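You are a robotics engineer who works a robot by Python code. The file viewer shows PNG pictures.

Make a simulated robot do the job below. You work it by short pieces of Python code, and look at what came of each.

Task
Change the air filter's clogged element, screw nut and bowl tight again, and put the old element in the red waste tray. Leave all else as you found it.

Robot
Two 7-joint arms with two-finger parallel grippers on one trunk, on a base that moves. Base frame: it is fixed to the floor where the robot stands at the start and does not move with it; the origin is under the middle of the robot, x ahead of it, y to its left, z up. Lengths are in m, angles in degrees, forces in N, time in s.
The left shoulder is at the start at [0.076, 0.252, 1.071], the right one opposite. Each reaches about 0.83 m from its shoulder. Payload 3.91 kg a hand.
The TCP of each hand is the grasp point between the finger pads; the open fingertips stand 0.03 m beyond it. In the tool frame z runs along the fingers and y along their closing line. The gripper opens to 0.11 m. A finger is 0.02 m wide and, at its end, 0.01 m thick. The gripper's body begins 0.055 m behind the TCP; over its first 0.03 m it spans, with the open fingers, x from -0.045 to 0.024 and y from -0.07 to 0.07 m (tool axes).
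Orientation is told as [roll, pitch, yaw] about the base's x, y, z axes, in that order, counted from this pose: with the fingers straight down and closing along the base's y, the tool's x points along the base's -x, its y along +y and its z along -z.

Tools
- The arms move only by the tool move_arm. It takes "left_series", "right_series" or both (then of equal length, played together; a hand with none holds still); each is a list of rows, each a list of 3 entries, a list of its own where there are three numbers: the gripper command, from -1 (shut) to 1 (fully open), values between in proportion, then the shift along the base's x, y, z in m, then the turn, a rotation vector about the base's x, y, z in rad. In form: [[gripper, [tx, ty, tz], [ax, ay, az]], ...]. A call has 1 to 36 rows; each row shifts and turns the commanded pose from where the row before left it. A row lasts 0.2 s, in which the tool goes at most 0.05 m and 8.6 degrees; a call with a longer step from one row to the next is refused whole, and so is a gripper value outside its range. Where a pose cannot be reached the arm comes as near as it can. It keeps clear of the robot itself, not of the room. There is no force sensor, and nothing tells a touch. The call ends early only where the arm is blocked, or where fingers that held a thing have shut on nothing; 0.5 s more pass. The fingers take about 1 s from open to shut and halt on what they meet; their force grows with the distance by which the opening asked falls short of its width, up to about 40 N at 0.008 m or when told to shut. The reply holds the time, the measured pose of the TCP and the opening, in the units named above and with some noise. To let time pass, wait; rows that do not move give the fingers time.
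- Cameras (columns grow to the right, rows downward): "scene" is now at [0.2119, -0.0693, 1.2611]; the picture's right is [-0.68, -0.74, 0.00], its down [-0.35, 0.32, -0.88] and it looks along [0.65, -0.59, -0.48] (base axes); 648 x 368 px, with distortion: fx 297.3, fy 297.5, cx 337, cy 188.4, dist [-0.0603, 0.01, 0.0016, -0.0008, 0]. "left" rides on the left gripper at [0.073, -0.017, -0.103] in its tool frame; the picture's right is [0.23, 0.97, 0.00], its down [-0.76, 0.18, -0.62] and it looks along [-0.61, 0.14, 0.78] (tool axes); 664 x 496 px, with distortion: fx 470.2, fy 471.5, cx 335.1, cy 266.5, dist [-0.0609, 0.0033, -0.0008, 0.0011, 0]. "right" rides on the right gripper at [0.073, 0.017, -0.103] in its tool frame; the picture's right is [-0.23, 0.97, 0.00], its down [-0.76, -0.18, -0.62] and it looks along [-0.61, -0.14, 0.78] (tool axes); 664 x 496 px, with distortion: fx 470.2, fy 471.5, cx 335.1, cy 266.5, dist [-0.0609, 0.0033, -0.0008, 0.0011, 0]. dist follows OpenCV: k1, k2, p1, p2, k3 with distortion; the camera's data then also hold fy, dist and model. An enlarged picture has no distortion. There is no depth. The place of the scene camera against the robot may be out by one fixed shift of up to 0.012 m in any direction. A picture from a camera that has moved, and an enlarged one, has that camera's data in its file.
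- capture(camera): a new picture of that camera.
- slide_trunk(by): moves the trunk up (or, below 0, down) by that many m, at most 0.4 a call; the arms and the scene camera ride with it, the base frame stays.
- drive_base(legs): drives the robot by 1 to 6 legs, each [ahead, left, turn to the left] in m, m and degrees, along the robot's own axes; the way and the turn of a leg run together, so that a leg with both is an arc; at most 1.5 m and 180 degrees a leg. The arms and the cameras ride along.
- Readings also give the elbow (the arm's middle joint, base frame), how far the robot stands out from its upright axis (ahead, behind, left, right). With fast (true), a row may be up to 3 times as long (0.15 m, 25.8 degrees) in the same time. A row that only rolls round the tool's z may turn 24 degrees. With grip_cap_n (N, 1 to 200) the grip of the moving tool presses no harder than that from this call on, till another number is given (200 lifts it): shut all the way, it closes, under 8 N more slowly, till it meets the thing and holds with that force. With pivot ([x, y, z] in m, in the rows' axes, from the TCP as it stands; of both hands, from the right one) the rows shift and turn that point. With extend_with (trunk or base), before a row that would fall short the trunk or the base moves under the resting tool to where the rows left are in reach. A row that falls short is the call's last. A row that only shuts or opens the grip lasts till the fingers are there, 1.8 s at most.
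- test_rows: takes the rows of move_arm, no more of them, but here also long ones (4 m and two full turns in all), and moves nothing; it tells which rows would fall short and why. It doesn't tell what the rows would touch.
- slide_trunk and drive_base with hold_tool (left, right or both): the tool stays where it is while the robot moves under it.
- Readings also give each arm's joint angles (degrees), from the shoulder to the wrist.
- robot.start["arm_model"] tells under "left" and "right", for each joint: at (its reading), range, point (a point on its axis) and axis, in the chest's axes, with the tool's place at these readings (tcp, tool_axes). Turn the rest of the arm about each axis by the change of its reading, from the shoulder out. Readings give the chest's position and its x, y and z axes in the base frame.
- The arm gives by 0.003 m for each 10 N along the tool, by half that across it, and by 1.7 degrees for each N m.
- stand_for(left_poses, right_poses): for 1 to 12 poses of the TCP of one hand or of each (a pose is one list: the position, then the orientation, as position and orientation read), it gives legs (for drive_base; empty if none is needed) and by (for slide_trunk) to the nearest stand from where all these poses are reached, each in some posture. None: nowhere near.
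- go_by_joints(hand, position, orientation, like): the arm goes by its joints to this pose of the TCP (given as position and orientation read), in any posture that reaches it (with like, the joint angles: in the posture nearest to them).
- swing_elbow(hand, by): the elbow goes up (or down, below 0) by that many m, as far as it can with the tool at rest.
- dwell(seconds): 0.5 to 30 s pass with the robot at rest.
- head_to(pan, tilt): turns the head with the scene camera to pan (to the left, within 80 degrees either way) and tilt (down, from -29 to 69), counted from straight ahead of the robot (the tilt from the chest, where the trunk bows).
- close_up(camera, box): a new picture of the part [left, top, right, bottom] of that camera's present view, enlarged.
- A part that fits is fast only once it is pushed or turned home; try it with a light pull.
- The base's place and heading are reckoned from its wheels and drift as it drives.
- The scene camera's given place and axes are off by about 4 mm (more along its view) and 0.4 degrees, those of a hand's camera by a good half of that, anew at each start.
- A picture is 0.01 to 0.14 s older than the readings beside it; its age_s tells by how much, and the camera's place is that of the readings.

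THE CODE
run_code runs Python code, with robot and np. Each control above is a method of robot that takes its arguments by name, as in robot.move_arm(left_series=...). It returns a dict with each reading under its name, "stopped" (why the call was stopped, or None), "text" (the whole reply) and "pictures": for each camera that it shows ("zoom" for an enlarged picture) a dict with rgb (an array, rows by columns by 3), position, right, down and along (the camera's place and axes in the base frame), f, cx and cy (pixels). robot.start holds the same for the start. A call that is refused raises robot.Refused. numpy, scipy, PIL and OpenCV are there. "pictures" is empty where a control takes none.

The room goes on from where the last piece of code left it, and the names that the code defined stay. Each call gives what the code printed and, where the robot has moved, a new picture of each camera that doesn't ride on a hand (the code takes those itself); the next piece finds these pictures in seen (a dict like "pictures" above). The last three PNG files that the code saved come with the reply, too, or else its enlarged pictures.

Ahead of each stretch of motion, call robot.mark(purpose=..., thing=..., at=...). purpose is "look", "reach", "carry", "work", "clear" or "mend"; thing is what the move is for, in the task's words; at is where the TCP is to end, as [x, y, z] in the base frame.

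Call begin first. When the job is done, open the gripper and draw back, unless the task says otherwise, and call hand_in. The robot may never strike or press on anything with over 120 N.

Request:
begin()

```text
The code runs in /workdir/runs/start0.
t: 0.0
left_position: [0.4322, -0.0306, 1.0909]
left_orientation: [0.0, 0.0, 0.0]
left_grip_width: 0.1101
left_joint angles: [133.6, 3.9, -66.7, 88.5, -77.7, 113.9, -90.4]
left_elbow: [0.3997, 0.2449, 1.1521]
right_position: [0.2982, -0.3585, 1.0996]
right_orientation: [0.0, -0.1, 0.0]
right_grip_width: 0.1096
right_joint angles: [45.8, 114.2, 20.4, 129.3, 131.0, -99.3, 44.1]
right_elbow: [0.0659, -0.5506, 1.2187]
trunk travel left (down, up): [-0.334, 0.18]
robot x, y, heading: [-0.0021, 0.0003, 0.1]
stands out: [0.487, 0.31, 0.32, 0.631]
chest position: [0.0595, 0.0002, 1.0813]
chest axes: [[0.8508, 0.0, -0.5255], [0.0, 1.0, 0.0], [0.5255, 0.0, 0.8508]]
head pan, tilt: [-42.5, 28.4]
at 0 s; pictures: scene
```

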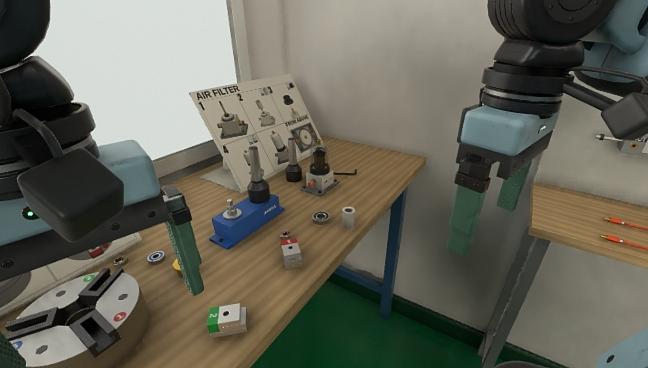

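```python
print(robot.start.keys())
print(robot.start['text'])
print(robot.start['arm_model'])
from PIL import Image
def save(p,name):
    Image.fromarray(p['rgb']).save(name)
r=robot.close_up(camera='scene',box=[180,65,340,200])
print(r['text'])
print({k:v for k,v in r['pictures']['zoom'].items() if k!='rgb'}, r['pictures']['zoom']['rgb'].shape)
r2=robot.close_up(camera='scene',box=[200,130,380,280])
```

```text
dict_keys(['stopped', 'text', 't', 'left_position', 'left_orientation', 'left_grip_width', 'left_joint angles', 'left_elbow', 'right_position', 'right_orientation', 'right_grip_width', 'right_joint angles', 'right_elbow', 'trunk travel left (down, up)', 'robot x, y, heading', 'stands out', 'chest position', 'chest axes', 'head pan, tilt', 'pictures', 'arm_model'])
t: 0.0
left_position: [0.4322, -0.0306, 1.0909]
left_orientation: [0.0, 0.0, 0.0]
left_grip_width: 0.1101
left_joint angles: [133.6, 3.9, -66.7, 88.5, -77.7, 113.9, -90.4]
left_elbow: [0.3997, 0.2449, 1.1521]
right_position: [0.2982, -0.3585, 1.0996]
right_orientation: [0.0, -0.1, 0.0]
right_grip_width: 0.1096
right_joint angles: [45.8, 114.2, 20.4, 129.3, 131.0, -99.3, 44.1]
right_elbow: [0.0659, -0.5506, 1.2187]
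trunk travel left (down, up): [-0.334, 0.18]
robot x, y, heading: [-0.0021, 0.0003, 0.1]
stands out: [0.487, 0.31, 0.32, 0.631]
chest position: [0.0595, 0.0002, 1.0813]
chest axes: [[0.8508, 0.0, -0.5255], [0.0, 1.0, 0.0], [0.5255, 0.0, 0.8508]]
head pan, tilt: [-42.5, 28.4]
{'left': {'at': [133.58, 3.91, -66.72, 88.46, -77.72, 113.89, -90.38], 'range': [[-66.0, 170.0], [-23.0, 147.0], [-147.0, 147.0], [2.0, 144.0], [-164.0, 164.0], [-115.0, 115.0], [-172.0, 172.0]], 'point': [[0.02, 0.182, 0.0], [0.02, 0.252, 0.0], [0.0922, 0.2588, 0.0687], [0.2537, 0.2472, 0.2388], [0.2552, 0.1601, 0.2933], [0.2118, -0.0309, 0.3659], [0.2407, -0.0309, 0.3192]], 'axis': [[0.0, -1.0, 0.0], [-0.6893, 0.0, 0.7245], [-0.7228, -0.0681, -0.6877], [0.6527, -0.3943, -0.6469], [0.2076, 0.9143, -0.3478], [0.8508, 0.0067, 0.5255], [-0.5255, 0.0001, 0.8508]], 'slides': [False, False, False, False, False, False, False], 'tcp': [0.3116, -0.0309, 0.2043], 'tool_axes': [[-0.8508, -0.0001, -0.5255], [0.0, 1.0, -0.0001], [0.5255, -0.0001, -0.8508]]}, 'right': {'at': [45.78, 114.25, 20.38, 129.26, 130.97, -99.35, 44.14], 'range': [[-66.0, 170.0], [-23.0, 147.0], [-147.0, 147.0], [2.0, 144.0], [-164.0, 164.0], [-115.0, 115.0], [-172.0, 172.0]], 'point': [[0.02, -0.182, 0.0], [0.02, -0.252, 0.0], [-0.0094, -0.343, 0.0286], [-0.0652, -0.5512, 0.1221], [-0.0132, -0.502, 0.1959], [0.0947, -0.3583, 0.3025], [0.1236, -0.3584, 0.2558]], 'axis': [[0.0, -1.0, 0.0], [-0.6974, 0.0, -0.7167], [-0.2943, -0.9118, 0.2864], [-0.8554, 0.385, 0.3465], [0.5162, 0.6878, 0.5104], [0.5925, -0.7171, 0.3671], [0.5264, -0.0003, -0.8502]], 'slides': [False, False, False, False, False, False, False], 'tcp': [0.1947, -0.3584, 0.141], 'tool_axes': [[-0.8502, -0.0008, -0.5264], [-0.0005, 1.0, -0.0006], [0.5264, -0.0003, -0.8502]]}}
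2.68 times; it has an f, cx and cy of its own
{'position': array([ 0.2119, -0.0693,  1.2611]), 'right': array([-0.675 , -0.7379,  0.    ]), 'down': array([-0.3513,  0.3213, -0.8794]), 'along': array([ 0.6489, -0.5936, -0.476 ]), 'f': 798.1, 'cx': 536.2, 'cy': 340.8, 'age_s': 0.126} (372, 648, 3)
at 0 s; pictures: 002_zoom.png, 003_zoom.png
```

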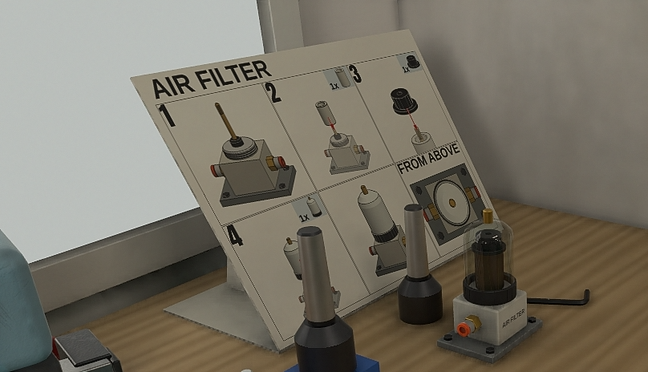

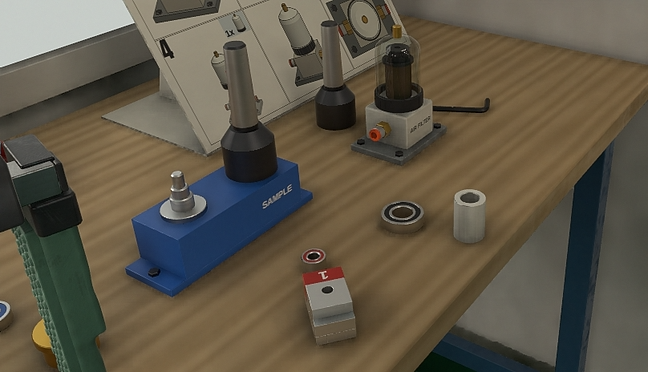

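```python
r=robot.close_up(camera='scene',box=[285,135,365,200]); save(r['pictures']['zoom'],'a.png')
l=robot.capture(camera='left'); save(l['pictures']['left'],'b.png')
rr=robot.capture(camera='right'); save(rr['pictures']['right'],'c.png')
print({k:v for k,v in l['pictures']['left'].items() if k!='rgb'})
print({k:v for k,v in robot.start['pictures']['scene'].items() if k!='rgb'})
S0=robot.start['pictures']['scene']; Z0=r['pictures']['zoom']; L0=l['pictures']['left']; R0=rr['pictures']['right']
```

```text
{'position': array([ 0.3575, -0.0476,  1.1949]), 'right': array([-2.257e-01,  9.742e-01,  4.000e-04]), 'down': array([0.7623, 0.1763, 0.6228]), 'along': array([ 0.6067,  0.1409, -0.7824]), 'f': 470.2, 'cx': 335.1, 'cy': 266.5, 'fy': 471.5, 'dist': array([-0.0609,  0.0033, -0.0008,  0.0011,  0.    ]), 'model': 'radial', 'age_s': 0.099}
{'position': array([ 0.2119, -0.0693,  1.2611]), 'right': array([-0.675 , -0.7379,  0.    ]), 'down': array([-0.3513,  0.3213, -0.8794]), 'along': array([ 0.6489, -0.5936, -0.476 ]), 'f': 297.3, 'cx': 337.0, 'cy': 188.4, 'fy': 297.5, 'dist': array([-0.0603,  0.01  ,  0.0016, -0.0008,  0.    ]), 'model': 'radial', 'age_s': 0.126}
at 0 s; pictures: a.png, b.png, c.png
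```

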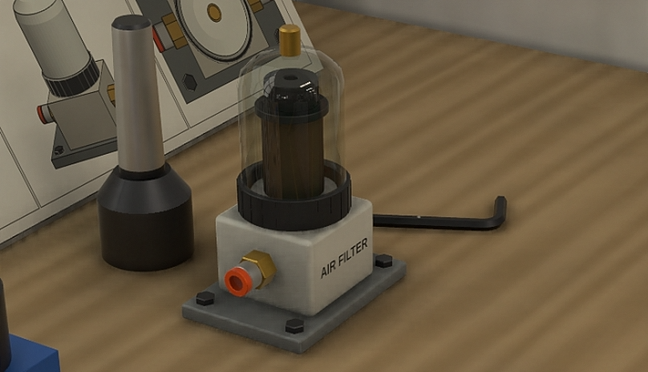

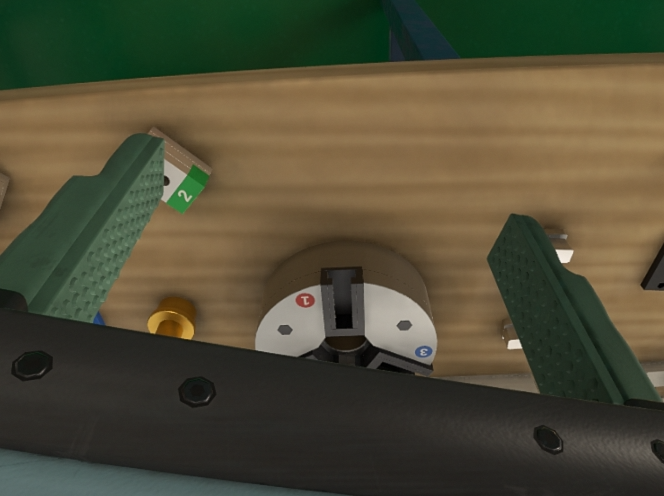

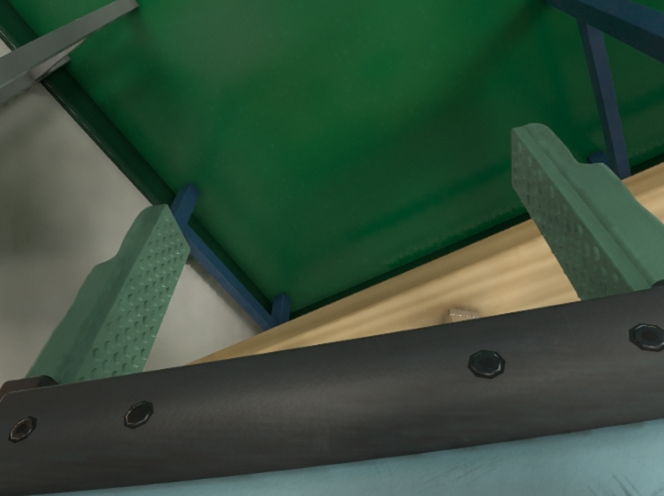

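```python
robot.mark(purpose='look',thing='red waste tray',at=[0.2982,-0.3585,1.0996])
r=robot.head_to(pan=25,tilt=20)
print(r['text'])
S1=r['pictures'].get('scene')
print(S1 and {k:v for k,v in S1.items() if k!='rgb'})
```

```text
t: 1.8
left_position: [0.4322, -0.0306, 1.0909]
left_orientation: [0.0, 0.0, 0.0]
left_grip_width: 0.1101
left_joint angles: [133.6, 3.9, -66.7, 88.5, -77.7, 113.9, -90.4]
left_elbow: [0.3997, 0.2449, 1.1521]
right_position: [0.2982, -0.3585, 1.0996]
right_orientation: [0.0, -0.1, 0.0]
right_grip_width: 0.1096
right_joint angles: [45.8, 114.2, 20.4, 129.3, 131.0, -99.3, 44.1]
right_elbow: [0.0659, -0.5506, 1.2187]
trunk travel left (down, up): [-0.334, 0.18]
robot x, y, heading: [-0.0021, 0.0003, 0.1]
stands out: [0.487, 0.31, 0.32, 0.631]
chest position: [0.0595, 0.0002, 1.0813]
chest axes: [[0.8508, 0.0, -0.5255], [0.0, 1.0, 0.0], [0.5255, 0.0, 0.8508]]
head pan, tilt: [25.1, 20.1]
None
at 2 s; pictures: scene
```

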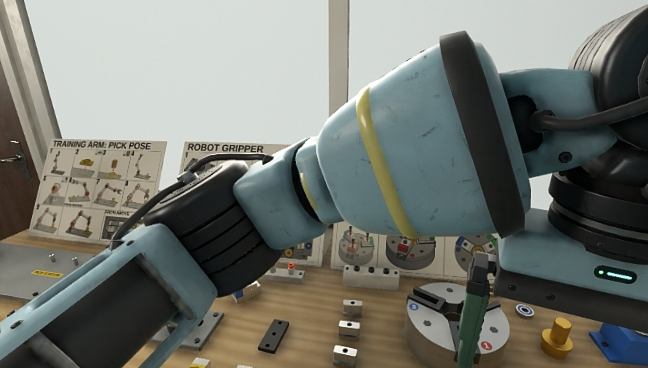

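```python
S1=seen['scene']
print({k:v for k,v in S1.items() if k!='rgb'})
r=robot.head_to(pan=-78,tilt=22)
print(r['head pan, tilt'])
```

```text
{'position': array([0.2318, 0.0447, 1.2763]), 'right': array([ 0.4234, -0.9059,  0.    ]), 'down': array([-0.3111, -0.1454, -0.9392]), 'along': array([ 0.8508,  0.3977, -0.3434]), 'f': 297.3, 'cx': 337.0, 'cy': 188.4, 'fy': 297.5, 'dist': array([-0.0603,  0.01  ,  0.0016, -0.0008,  0.    ]), 'model': 'radial', 'age_s': 0.098}
[-78.1, 22.0]
at 4 s; pictures: scene
```

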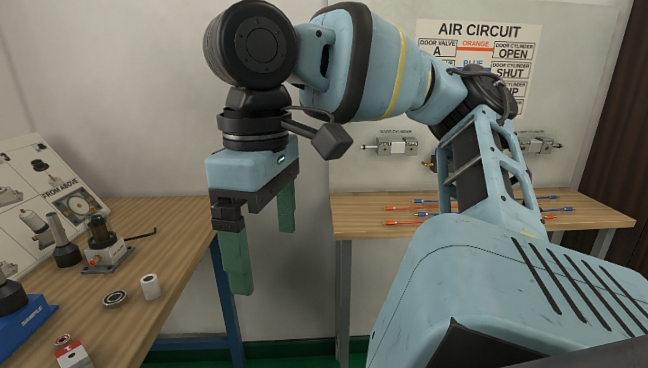

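```python
S2=seen['scene']
r=robot.close_up(camera='scene',box=[40,190,200,320]); Z2=r['pictures']['zoom']; save(Z2,'a.png')
r=robot.head_to(pan=62,tilt=35)
print(r['head pan, tilt'])
```

```text
[62.1, 35.0]
at 7 s; pictures: scene, a.png
```

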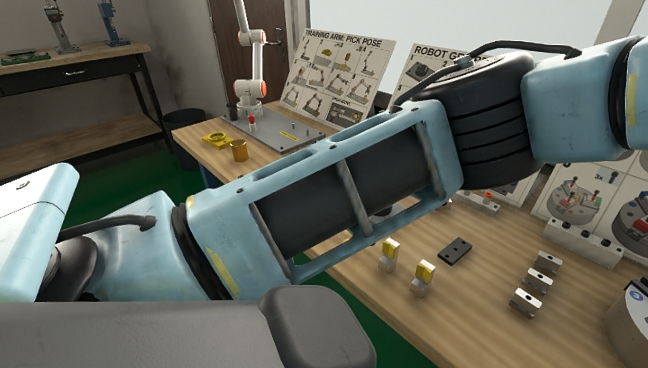

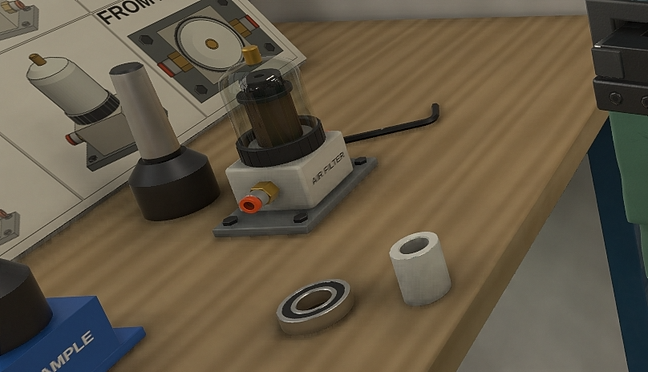

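```python
S3=seen['scene']
import cv2
def ray(p,u,v):
    fx=p['f']; fy=p.get('fy',fx)
    if 'dist' in p and p['dist'] is not None:
        K=np.array([[fx,0,p['cx']],[0,fy,p['cy']],[0,0,1.]])
        x,y=cv2.undistortPoints(np.array([[[u,v]]],float),K,np.array(p['dist'],float)).ravel()
    else:
        x,y=(u-p['cx'])/fx,(v-p['cy'])/fy
    d=np.array(p['along'])+x*np.array(p['right'])+y*np.array(p['down'])
    return np.array(p['position'],float),d/np.linalg.norm(d)
def proj(p,P):
    P=np.atleast_2d(P)-np.array(p['position'])
    c=np.stack([P@p['right'],P@p['down'],P@p['along']],1)
    fx=p['f']; fy=p.get('fy',fx)
    K=np.array([[fx,0,p['cx']],[0,fy,p['cy']],[0,0,1.]])
    d=np.array(p['dist'],float) if p.get('dist') is not None else np.zeros(5)
    return cv2.projectPoints(c.astype(float),np.zeros(3),np.zeros(3),K,d)[0].reshape(-1,2)
def onz(p,u,v,z):
    o,d=ray(p,u,v); return o+d*(z-o[2])/d[2]
def tri(obs):
    A=np.zeros((3,3));b=np.zeros(3);rs=[]
    for p,u,v in obs:
        o,d=ray(p,u,v);M=np.eye(3)-np.outer(d,d);A+=M;b+=M@o;rs.append((o,M))
    X=np.linalg.solve(A,b)
    return X,[float(np.linalg.norm(M@(X-o))) for o,M in rs]
np.set_printoptions(precision=4,suppress=True)
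print(tri([(S0,121,316),(L0,305,300),(S1,486,345)]))
print(tri([(S0,16,347),(L0,423,352),(S1,414,308)]))
print(tri([(S0,214,316),(L0,185,195)]))
print(tri([(S0,156,256),(S1,525,310)]))
print(tri([(Z0,289,30),(Z2,250,48)]))
print(tri([(Z0,237,281),(Z2,250,205)]))
def big(p,name,s=2):
    im=Image.fromarray(p['rgb']); im.resize((im.width*s,im.height*s),Image.LANCZOS).save(name)
big(S0,'a.png');big(S2,'b.png');big(S3,'c.png')
```

```text
(array([ 0.6169, -0.0195,  0.9115]), [0.007076391810781116, 0.006798250898887543, 0.0005958293433696908])
(array([0.6447, 0.0931, 0.919 ]), [0.006312121812358072, 0.0053461103295695716, 0.0016144463821736548])
(array([ 0.58  , -0.1314,  0.8519]), [0.005823437888833318, 0.005823437888833223])
(array([ 0.8161, -0.1056,  0.8441]), [0.0009832564311753529, 0.0009832564311751727])
(array([ 0.8319, -0.5676,  0.9858]), [0.0009593519956693305, 0.0009593519956693952])
(array([ 0.8123, -0.5142,  0.8729]), [0.0001628815548273606, 0.00016288155482744926])
at 7 s; pictures: a.png, b.png, c.png
```

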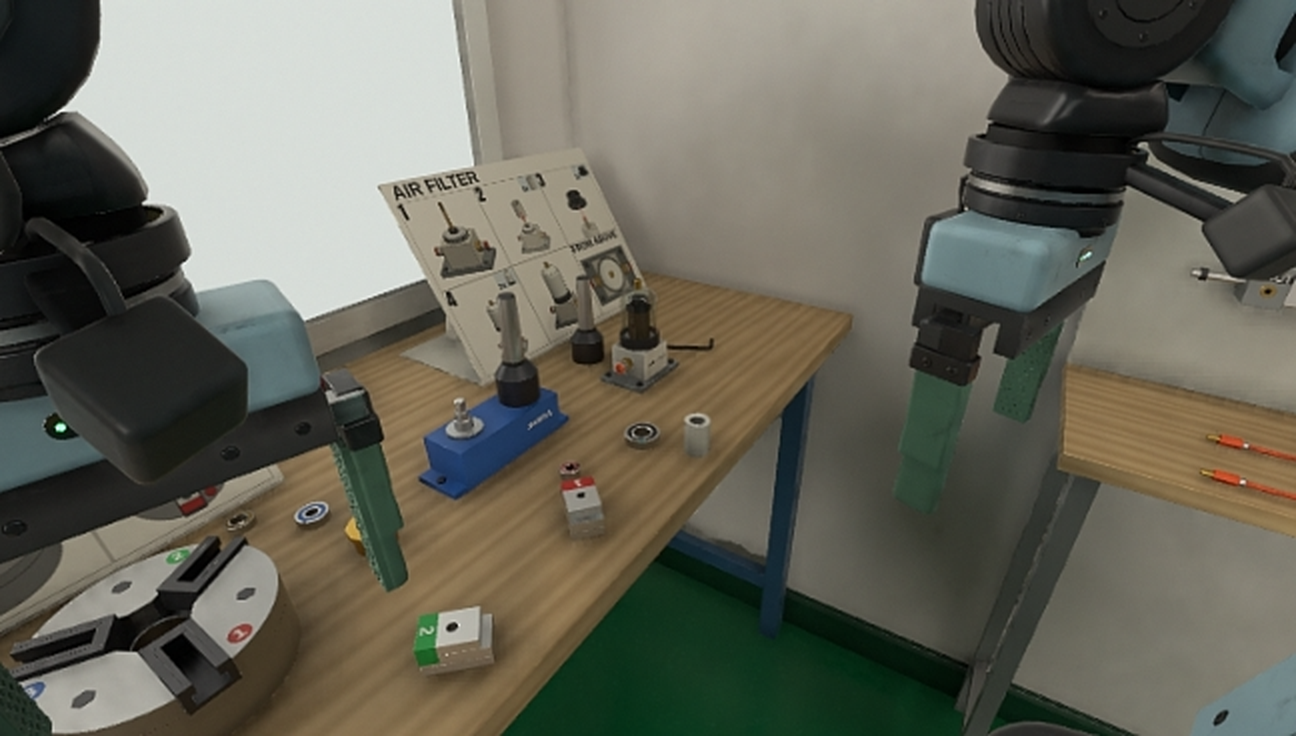

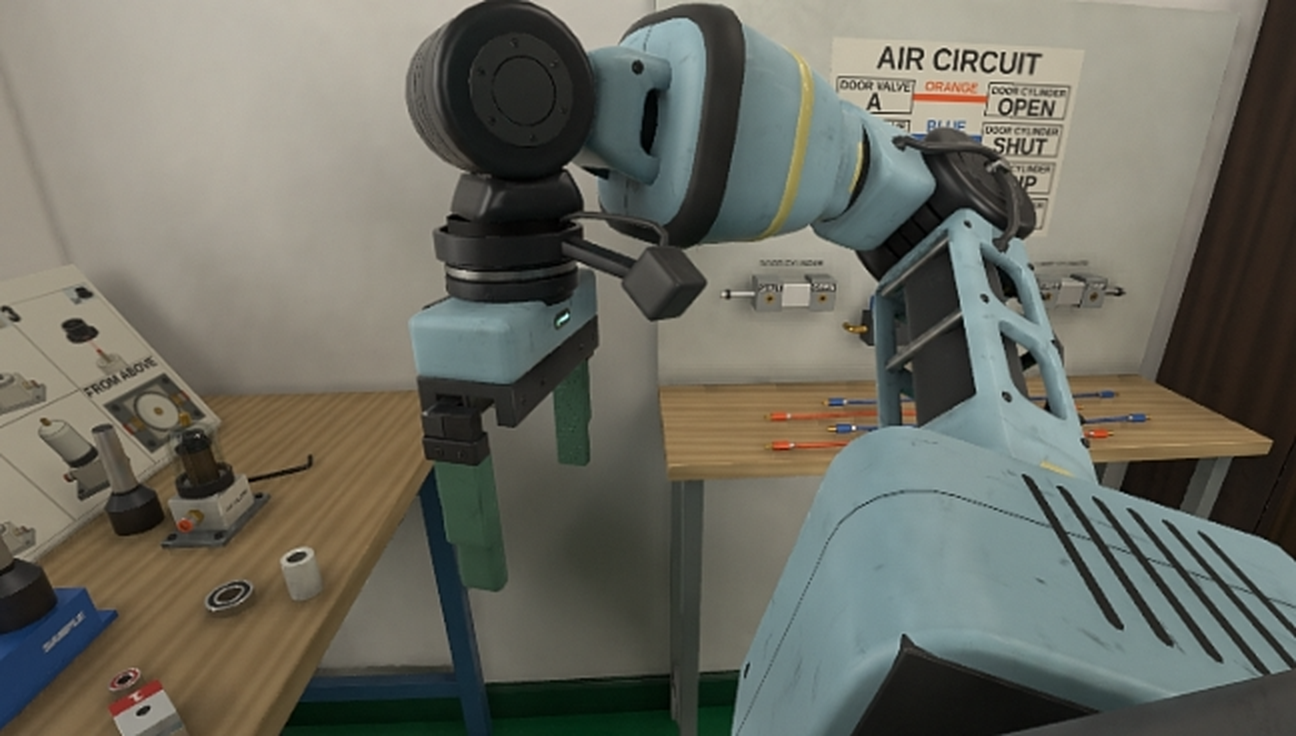

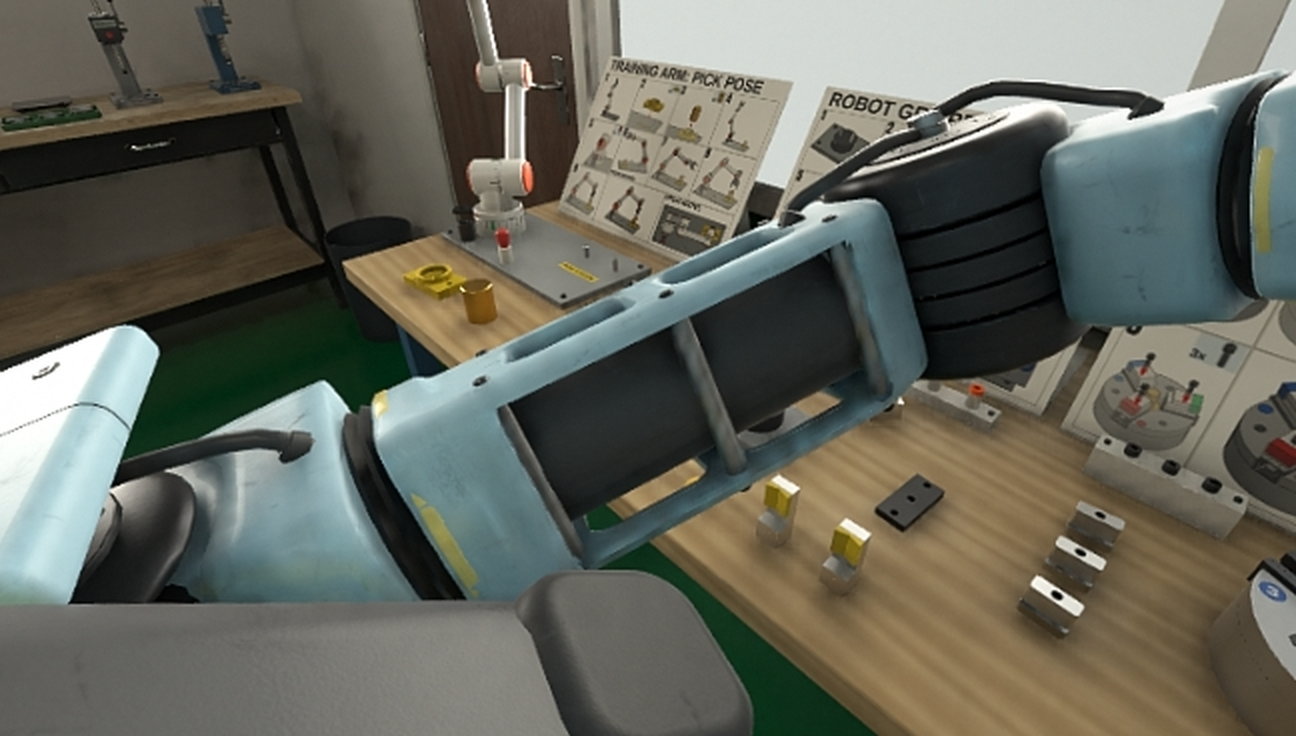

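```python
def ortho(p,z,xr,yr,res):
    xs=np.arange(xr[1],xr[0],-res); ys=np.arange(yr[1],yr[0],-res)
    X,Y=np.meshgrid(xs,ys,indexing='ij')
    P=np.stack([X.ravel(),Y.ravel(),np.full(X.size,z)],1)-np.array(p['position'])
    c=np.stack([P@p['right'],P@p['down'],P@p['along']],1)
    x=c[:,0]/c[:,2];y=c[:,1]/c[:,2];r2=x*x+y*y
    d=np.array(p['dist'],float) if p.get('dist') is not None else np.zeros(5)
    k=1+d[0]*r2+d[1]*r2*r2
    xd=x*k+2*d[2]*x*y+d[3]*(r2+2*x*x); yd=y*k+d[2]*(r2+2*y*y)+2*d[3]*x*y
    u=p['f']*xd+p['cx']; v=p.get('fy',p['f'])*yd+p['cy']
    bad=(c[:,2]<0.02)|(r2>3)
    u[bad]=-10;v[bad]=-10
    return cv2.remap(p['rgb'],u.reshape(X.shape).astype(np.float32),v.reshape(X.shape).astype(np.float32),cv2.INTER_CUBIC)
def grid(im,xr,yr,res,step=0.1):
    im=im.copy()
    for x in np.arange(np.ceil(xr[0]/step)*step,xr[1],step):
        r=int((xr[1]-x)/res); cv2.line(im,(0,r),(im.shape[1],r),(255,255,0),1); cv2.putText(im,'%.2f'%x,(2,r-2),0,0.35,(0,255,255),1)
    for y in np.arange(np.ceil(yr[0]/step)*step,yr[1],step):
        c=int((yr[1]-y)/res); cv2.line(im,(c,0),(c,im.shape[0]),(255,255,0),1); cv2.putText(im,'%.2f'%y,(c+2,10),0,0.35,(0,255,255),1)
    return im
xr=(0.2,1.4);yr=(-1.4,1.4);res=0.0025
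ims=[grid(ortho(p,0.835,xr,yr,res),xr,yr,res,0.2) for p in (S0,S1,S3,S2)]
Image.fromarray(np.vstack(ims[:2])).save('a.png');Image.fromarray(np.vstack(ims[2:])).save('b.png')
```

```text
at 7 s; pictures: a.png, b.png
```

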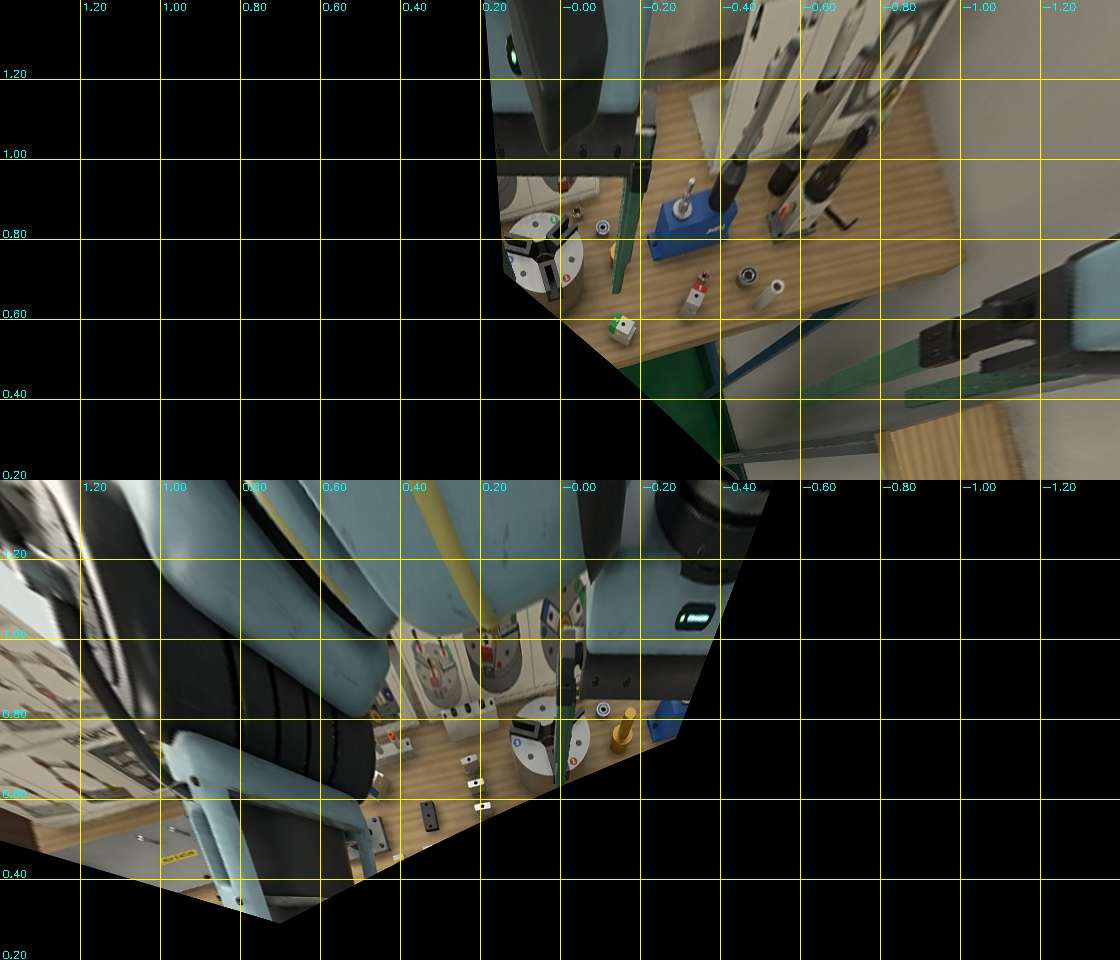

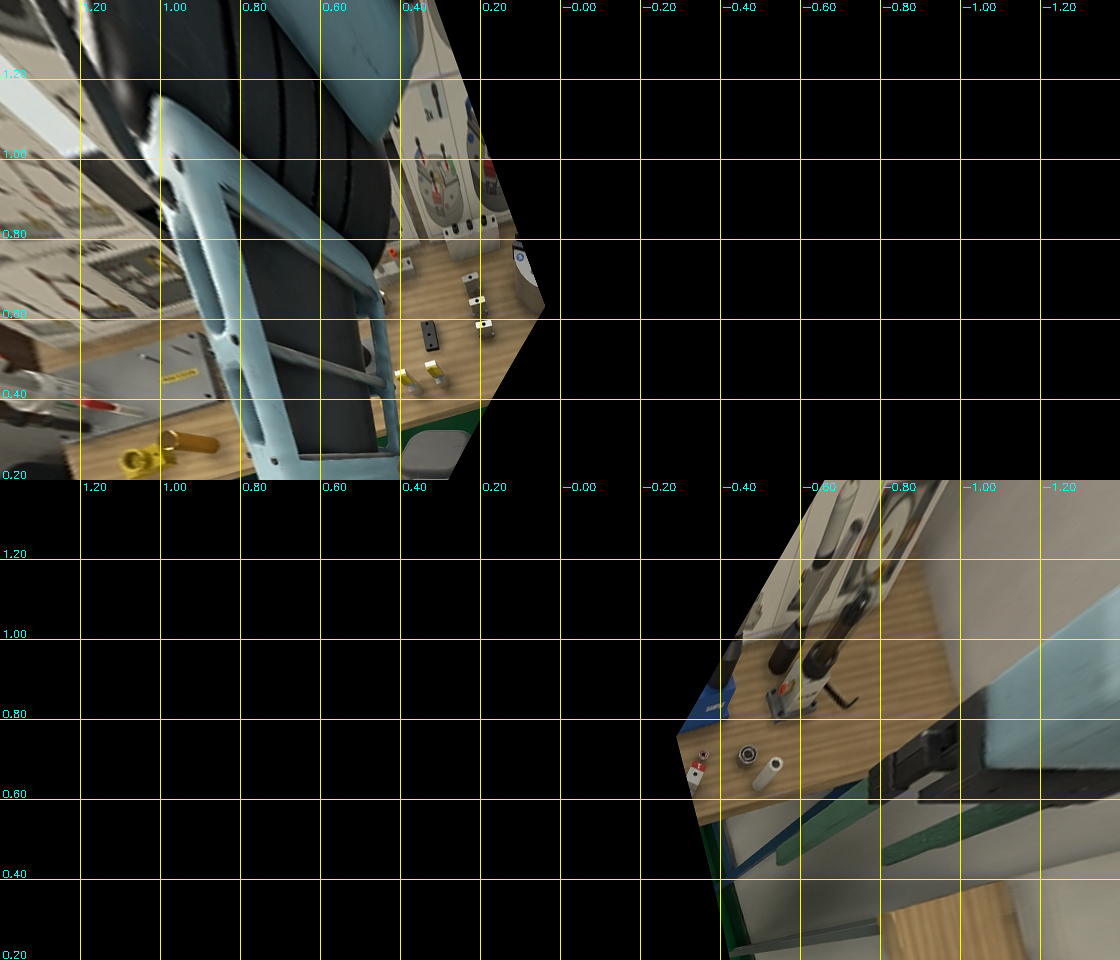

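```python
r=robot.head_to(pan=80,tilt=18)
S4=robot.capture(camera='scene')['pictures']['scene']
big(S4,'a.png')
```

```text
at 8 s; pictures: scene, a.png
```

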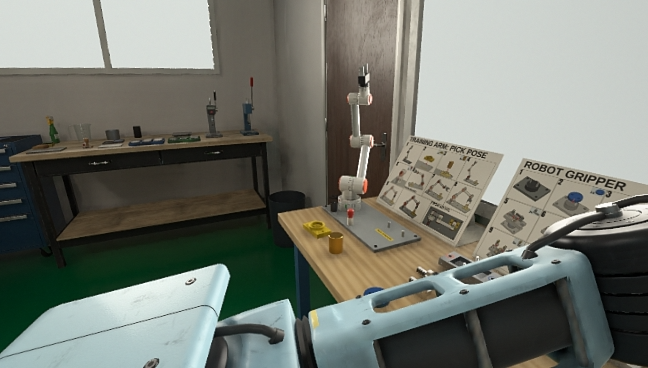

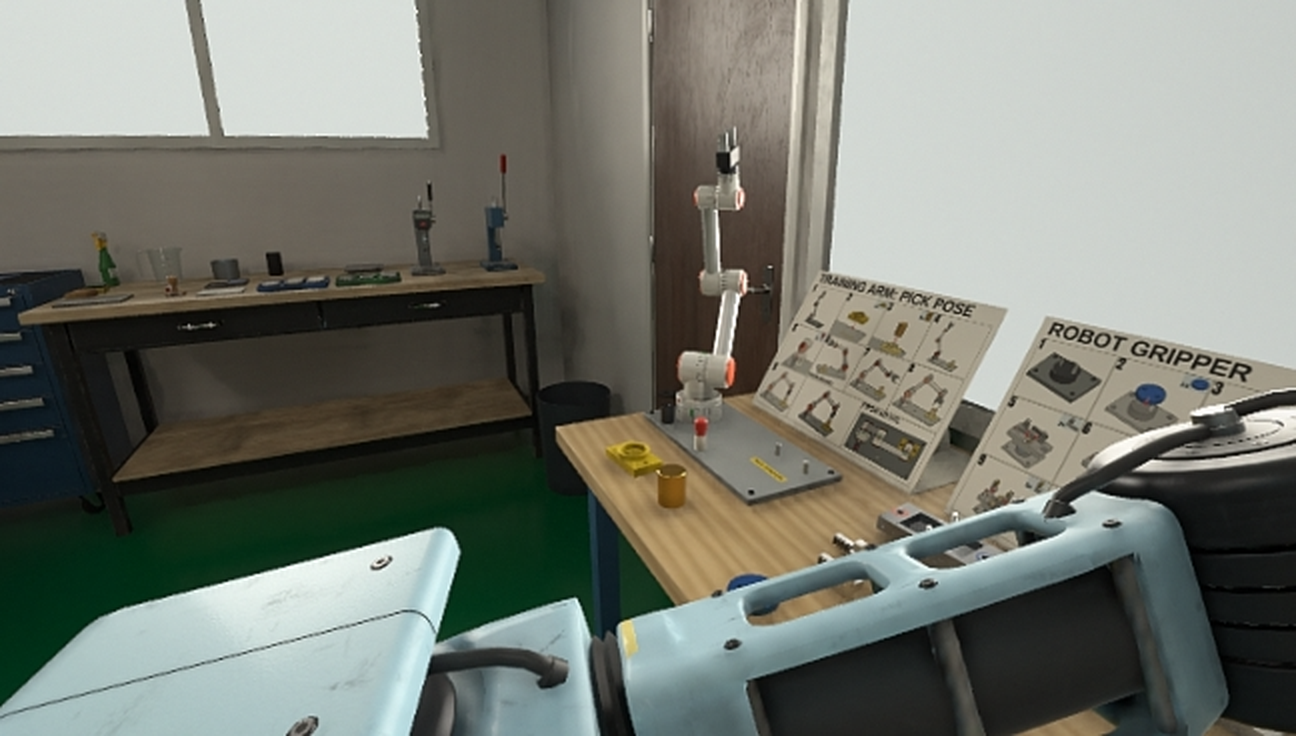

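```python
r=robot.close_up(camera='scene',box=[0,100,150,185]); save(r['pictures']['zoom'],'a.png')
r=robot.close_up(camera='scene',box=[130,100,280,185]); save(r['pictures']['zoom'],'b.png')
r=robot.close_up(camera='scene',box=[330,220,600,368]); save(r['pictures']['zoom'],'c.png')
```

```text
at 8 s; pictures: a.png, b.png, c.png
```

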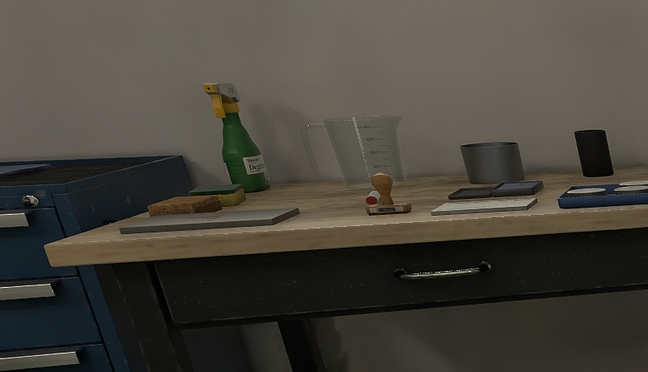

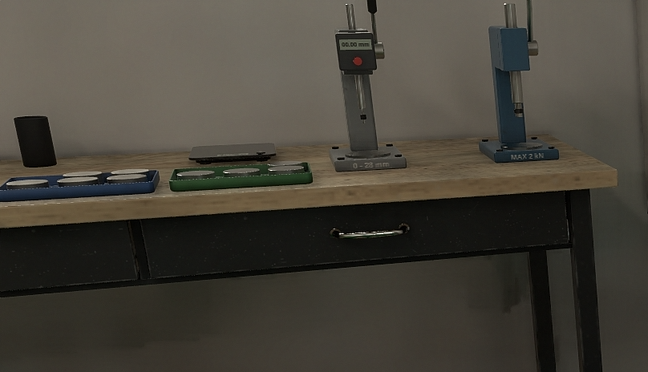

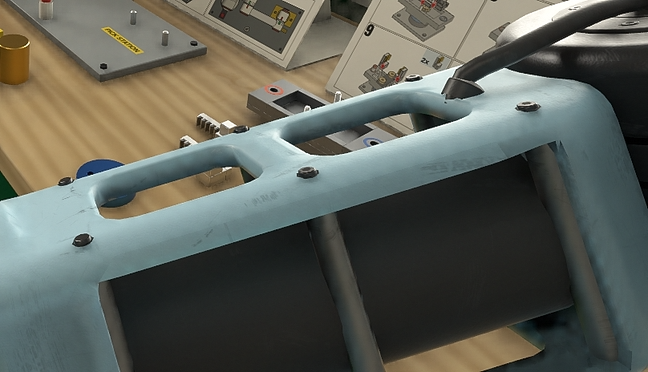

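```python
e1=onz(S0,250,352,0.835); e2=onz(S0,426,158,0.835); print(e1,e2,np.degrees(np.arctan2((e2-e1)[0],-(e2-e1)[1])))
robot.mark(purpose='reach',thing='air filter bowl',at=[0.83,-0.567,0.95])
r=robot.head_to(pan=-40,tilt=35)
r=robot.drive_base(legs=[[0.121,-0.408,16.8]])
print(r['text'])
```

```text
[ 0.4992 -0.1543  0.835 ] [ 0.7444 -1.0082  0.835 ] 16.02140684325316
t: 14.2
left_position: [0.5977, -0.294, 1.0922]
left_orientation: [0.1, 0.1, 16.7]
left_grip_width: 0.1101
left_joint angles: [133.6, 3.9, -66.7, 88.4, -77.7, 113.9, -90.4]
left_elbow: [0.4868, -0.0361, 1.1521]
right_position: [0.5651, -0.6452, 1.0985]
right_orientation: [0.0, 0.0, 16.8]
right_grip_width: 0.1096
right_joint angles: [45.8, 114.2, 20.4, 129.2, 131.0, -99.4, 44.1]
right_elbow: [0.3975, -0.8957, 1.2226]
trunk travel left (down, up): [-0.334, 0.18]
robot x, y, heading: [0.177, -0.3916, 17.0]
stands out: [0.488, 0.309, 0.32, 0.632]
chest position: [0.2341, -0.3724, 1.0809]
chest axes: [[0.8145, 0.2454, -0.5257], [-0.2882, 0.9576, 0.0004], [0.5035, 0.1512, 0.8507]]
head pan, tilt: [-39.9, 34.9]
at 14 s; pictures: scene
```

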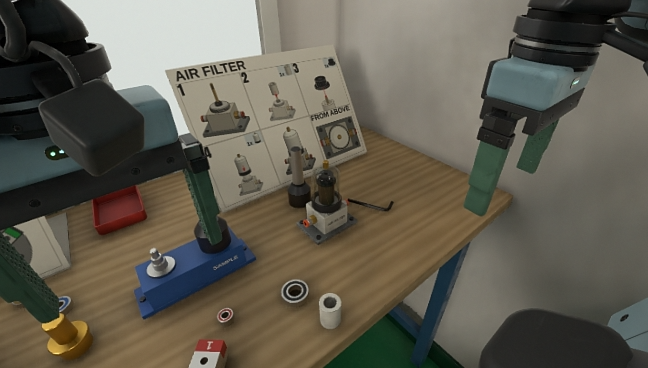

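```python
S5=seen['scene']
def zoom(cam,box,name=None):
    p=robot.close_up(camera=cam,box=[int(b) for b in box])['pictures']['zoom']
    if name: save(p,name)
    return p
def cap(cam,name=None):
    p=robot.capture(camera=cam)['pictures'][cam]
    if name: save(p,name)
    return p
Zc=zoom('scene',[160,40,375,215]); big(Zc,'a.png')
Z5=zoom('scene',[270,152,390,248]); big(Z5,'b.png')
R5=cap('right','c.png')
print(onz(S5,119,208,0.84))
```

```text
[ 1.0605 -0.1358  0.84  ]
at 14 s; pictures: a.png, b.png, c.png
```

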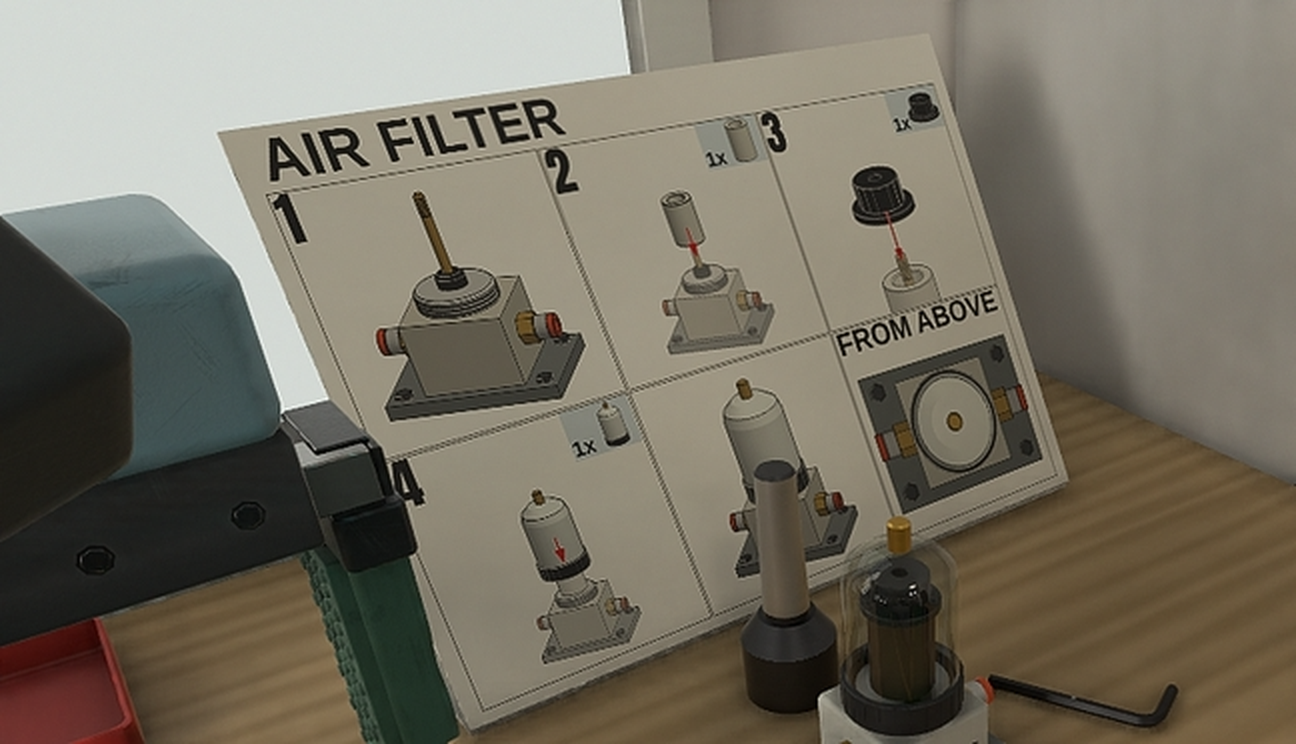

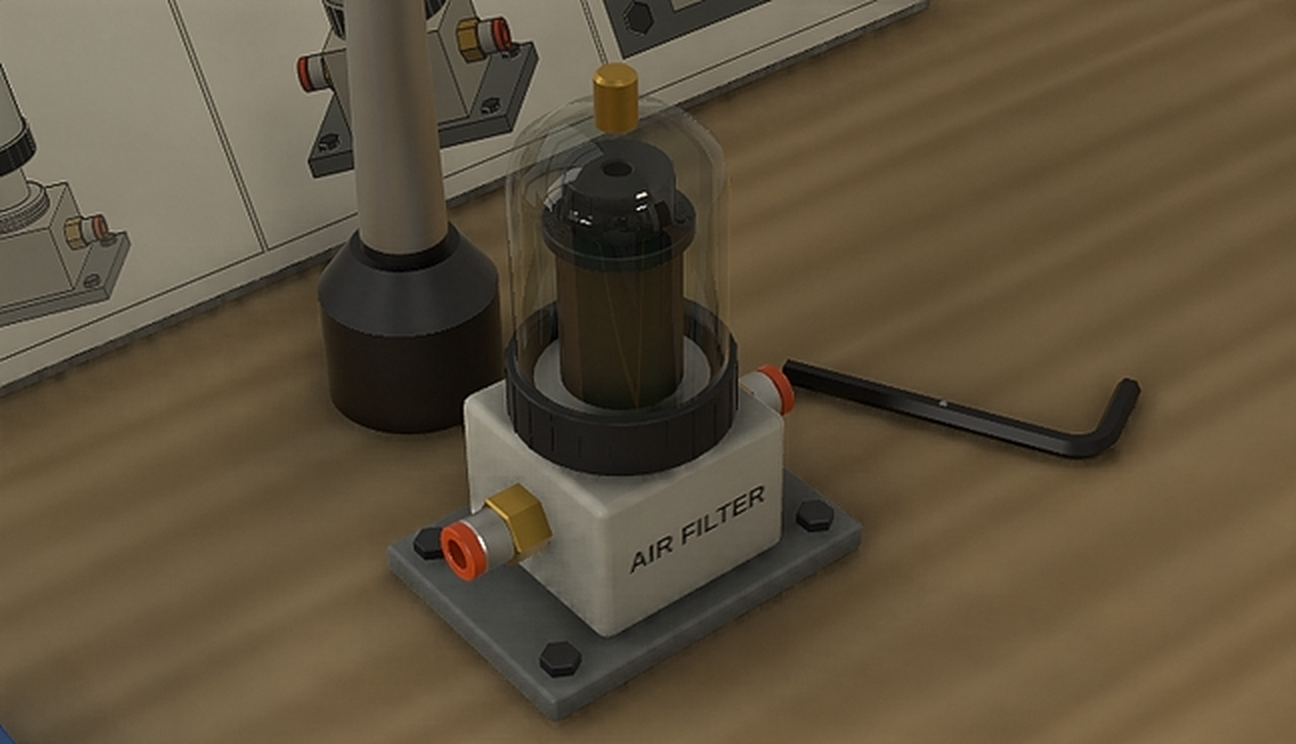

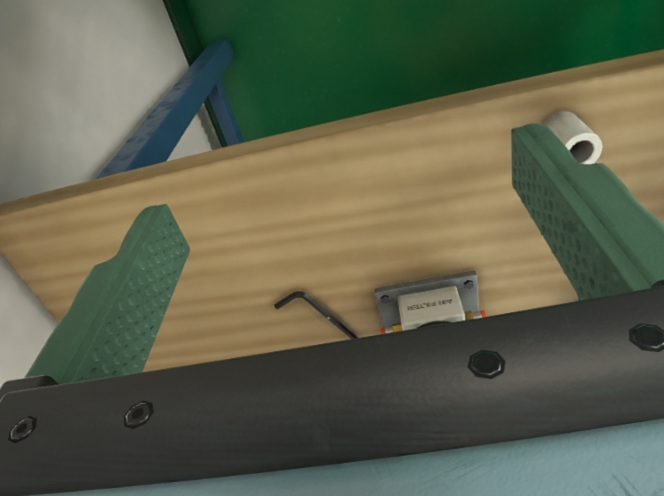

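```python
ZR5=zoom('right',[365,250,500,351]); big(ZR5,'a.png')
ZR5e=zoom('right',[515,95,635,185]); save(ZR5e,'b.png')
Z5e=zoom('scene',[270,272,380,335]); big(Z5e,'c.png')
L5=cap('left')
print(tri([(Z0,289,29),(Z5,615/2,73/2)]))
print(tri([(Z0,237,281),(Z5,458/2,551/2)]))
print(tri([(Z0,295,324),(Z5,560/2,654/2),(R5,469,284)]))
print(tri([(Z0,383,258),(Z5,815/2,511/2),(R5,385,298)]))
```

```text
(array([ 0.8019, -0.5419,  1.0008]), [0.0020986451319494424, 0.002098645131949445])
(array([ 0.7896, -0.4955,  0.8898]), [0.002195389482566174, 0.002195389482566298])
(array([ 0.7647, -0.5098,  0.8728]), [0.0032865670273603763, 0.0022638659736171646, 0.0013592418621411017])
(array([ 0.7861, -0.5854,  0.8739]), [0.003148150401734626, 0.0022014769427804864, 0.0011985512130482088])
at 14 s; pictures: a.png, b.png, c.png
```

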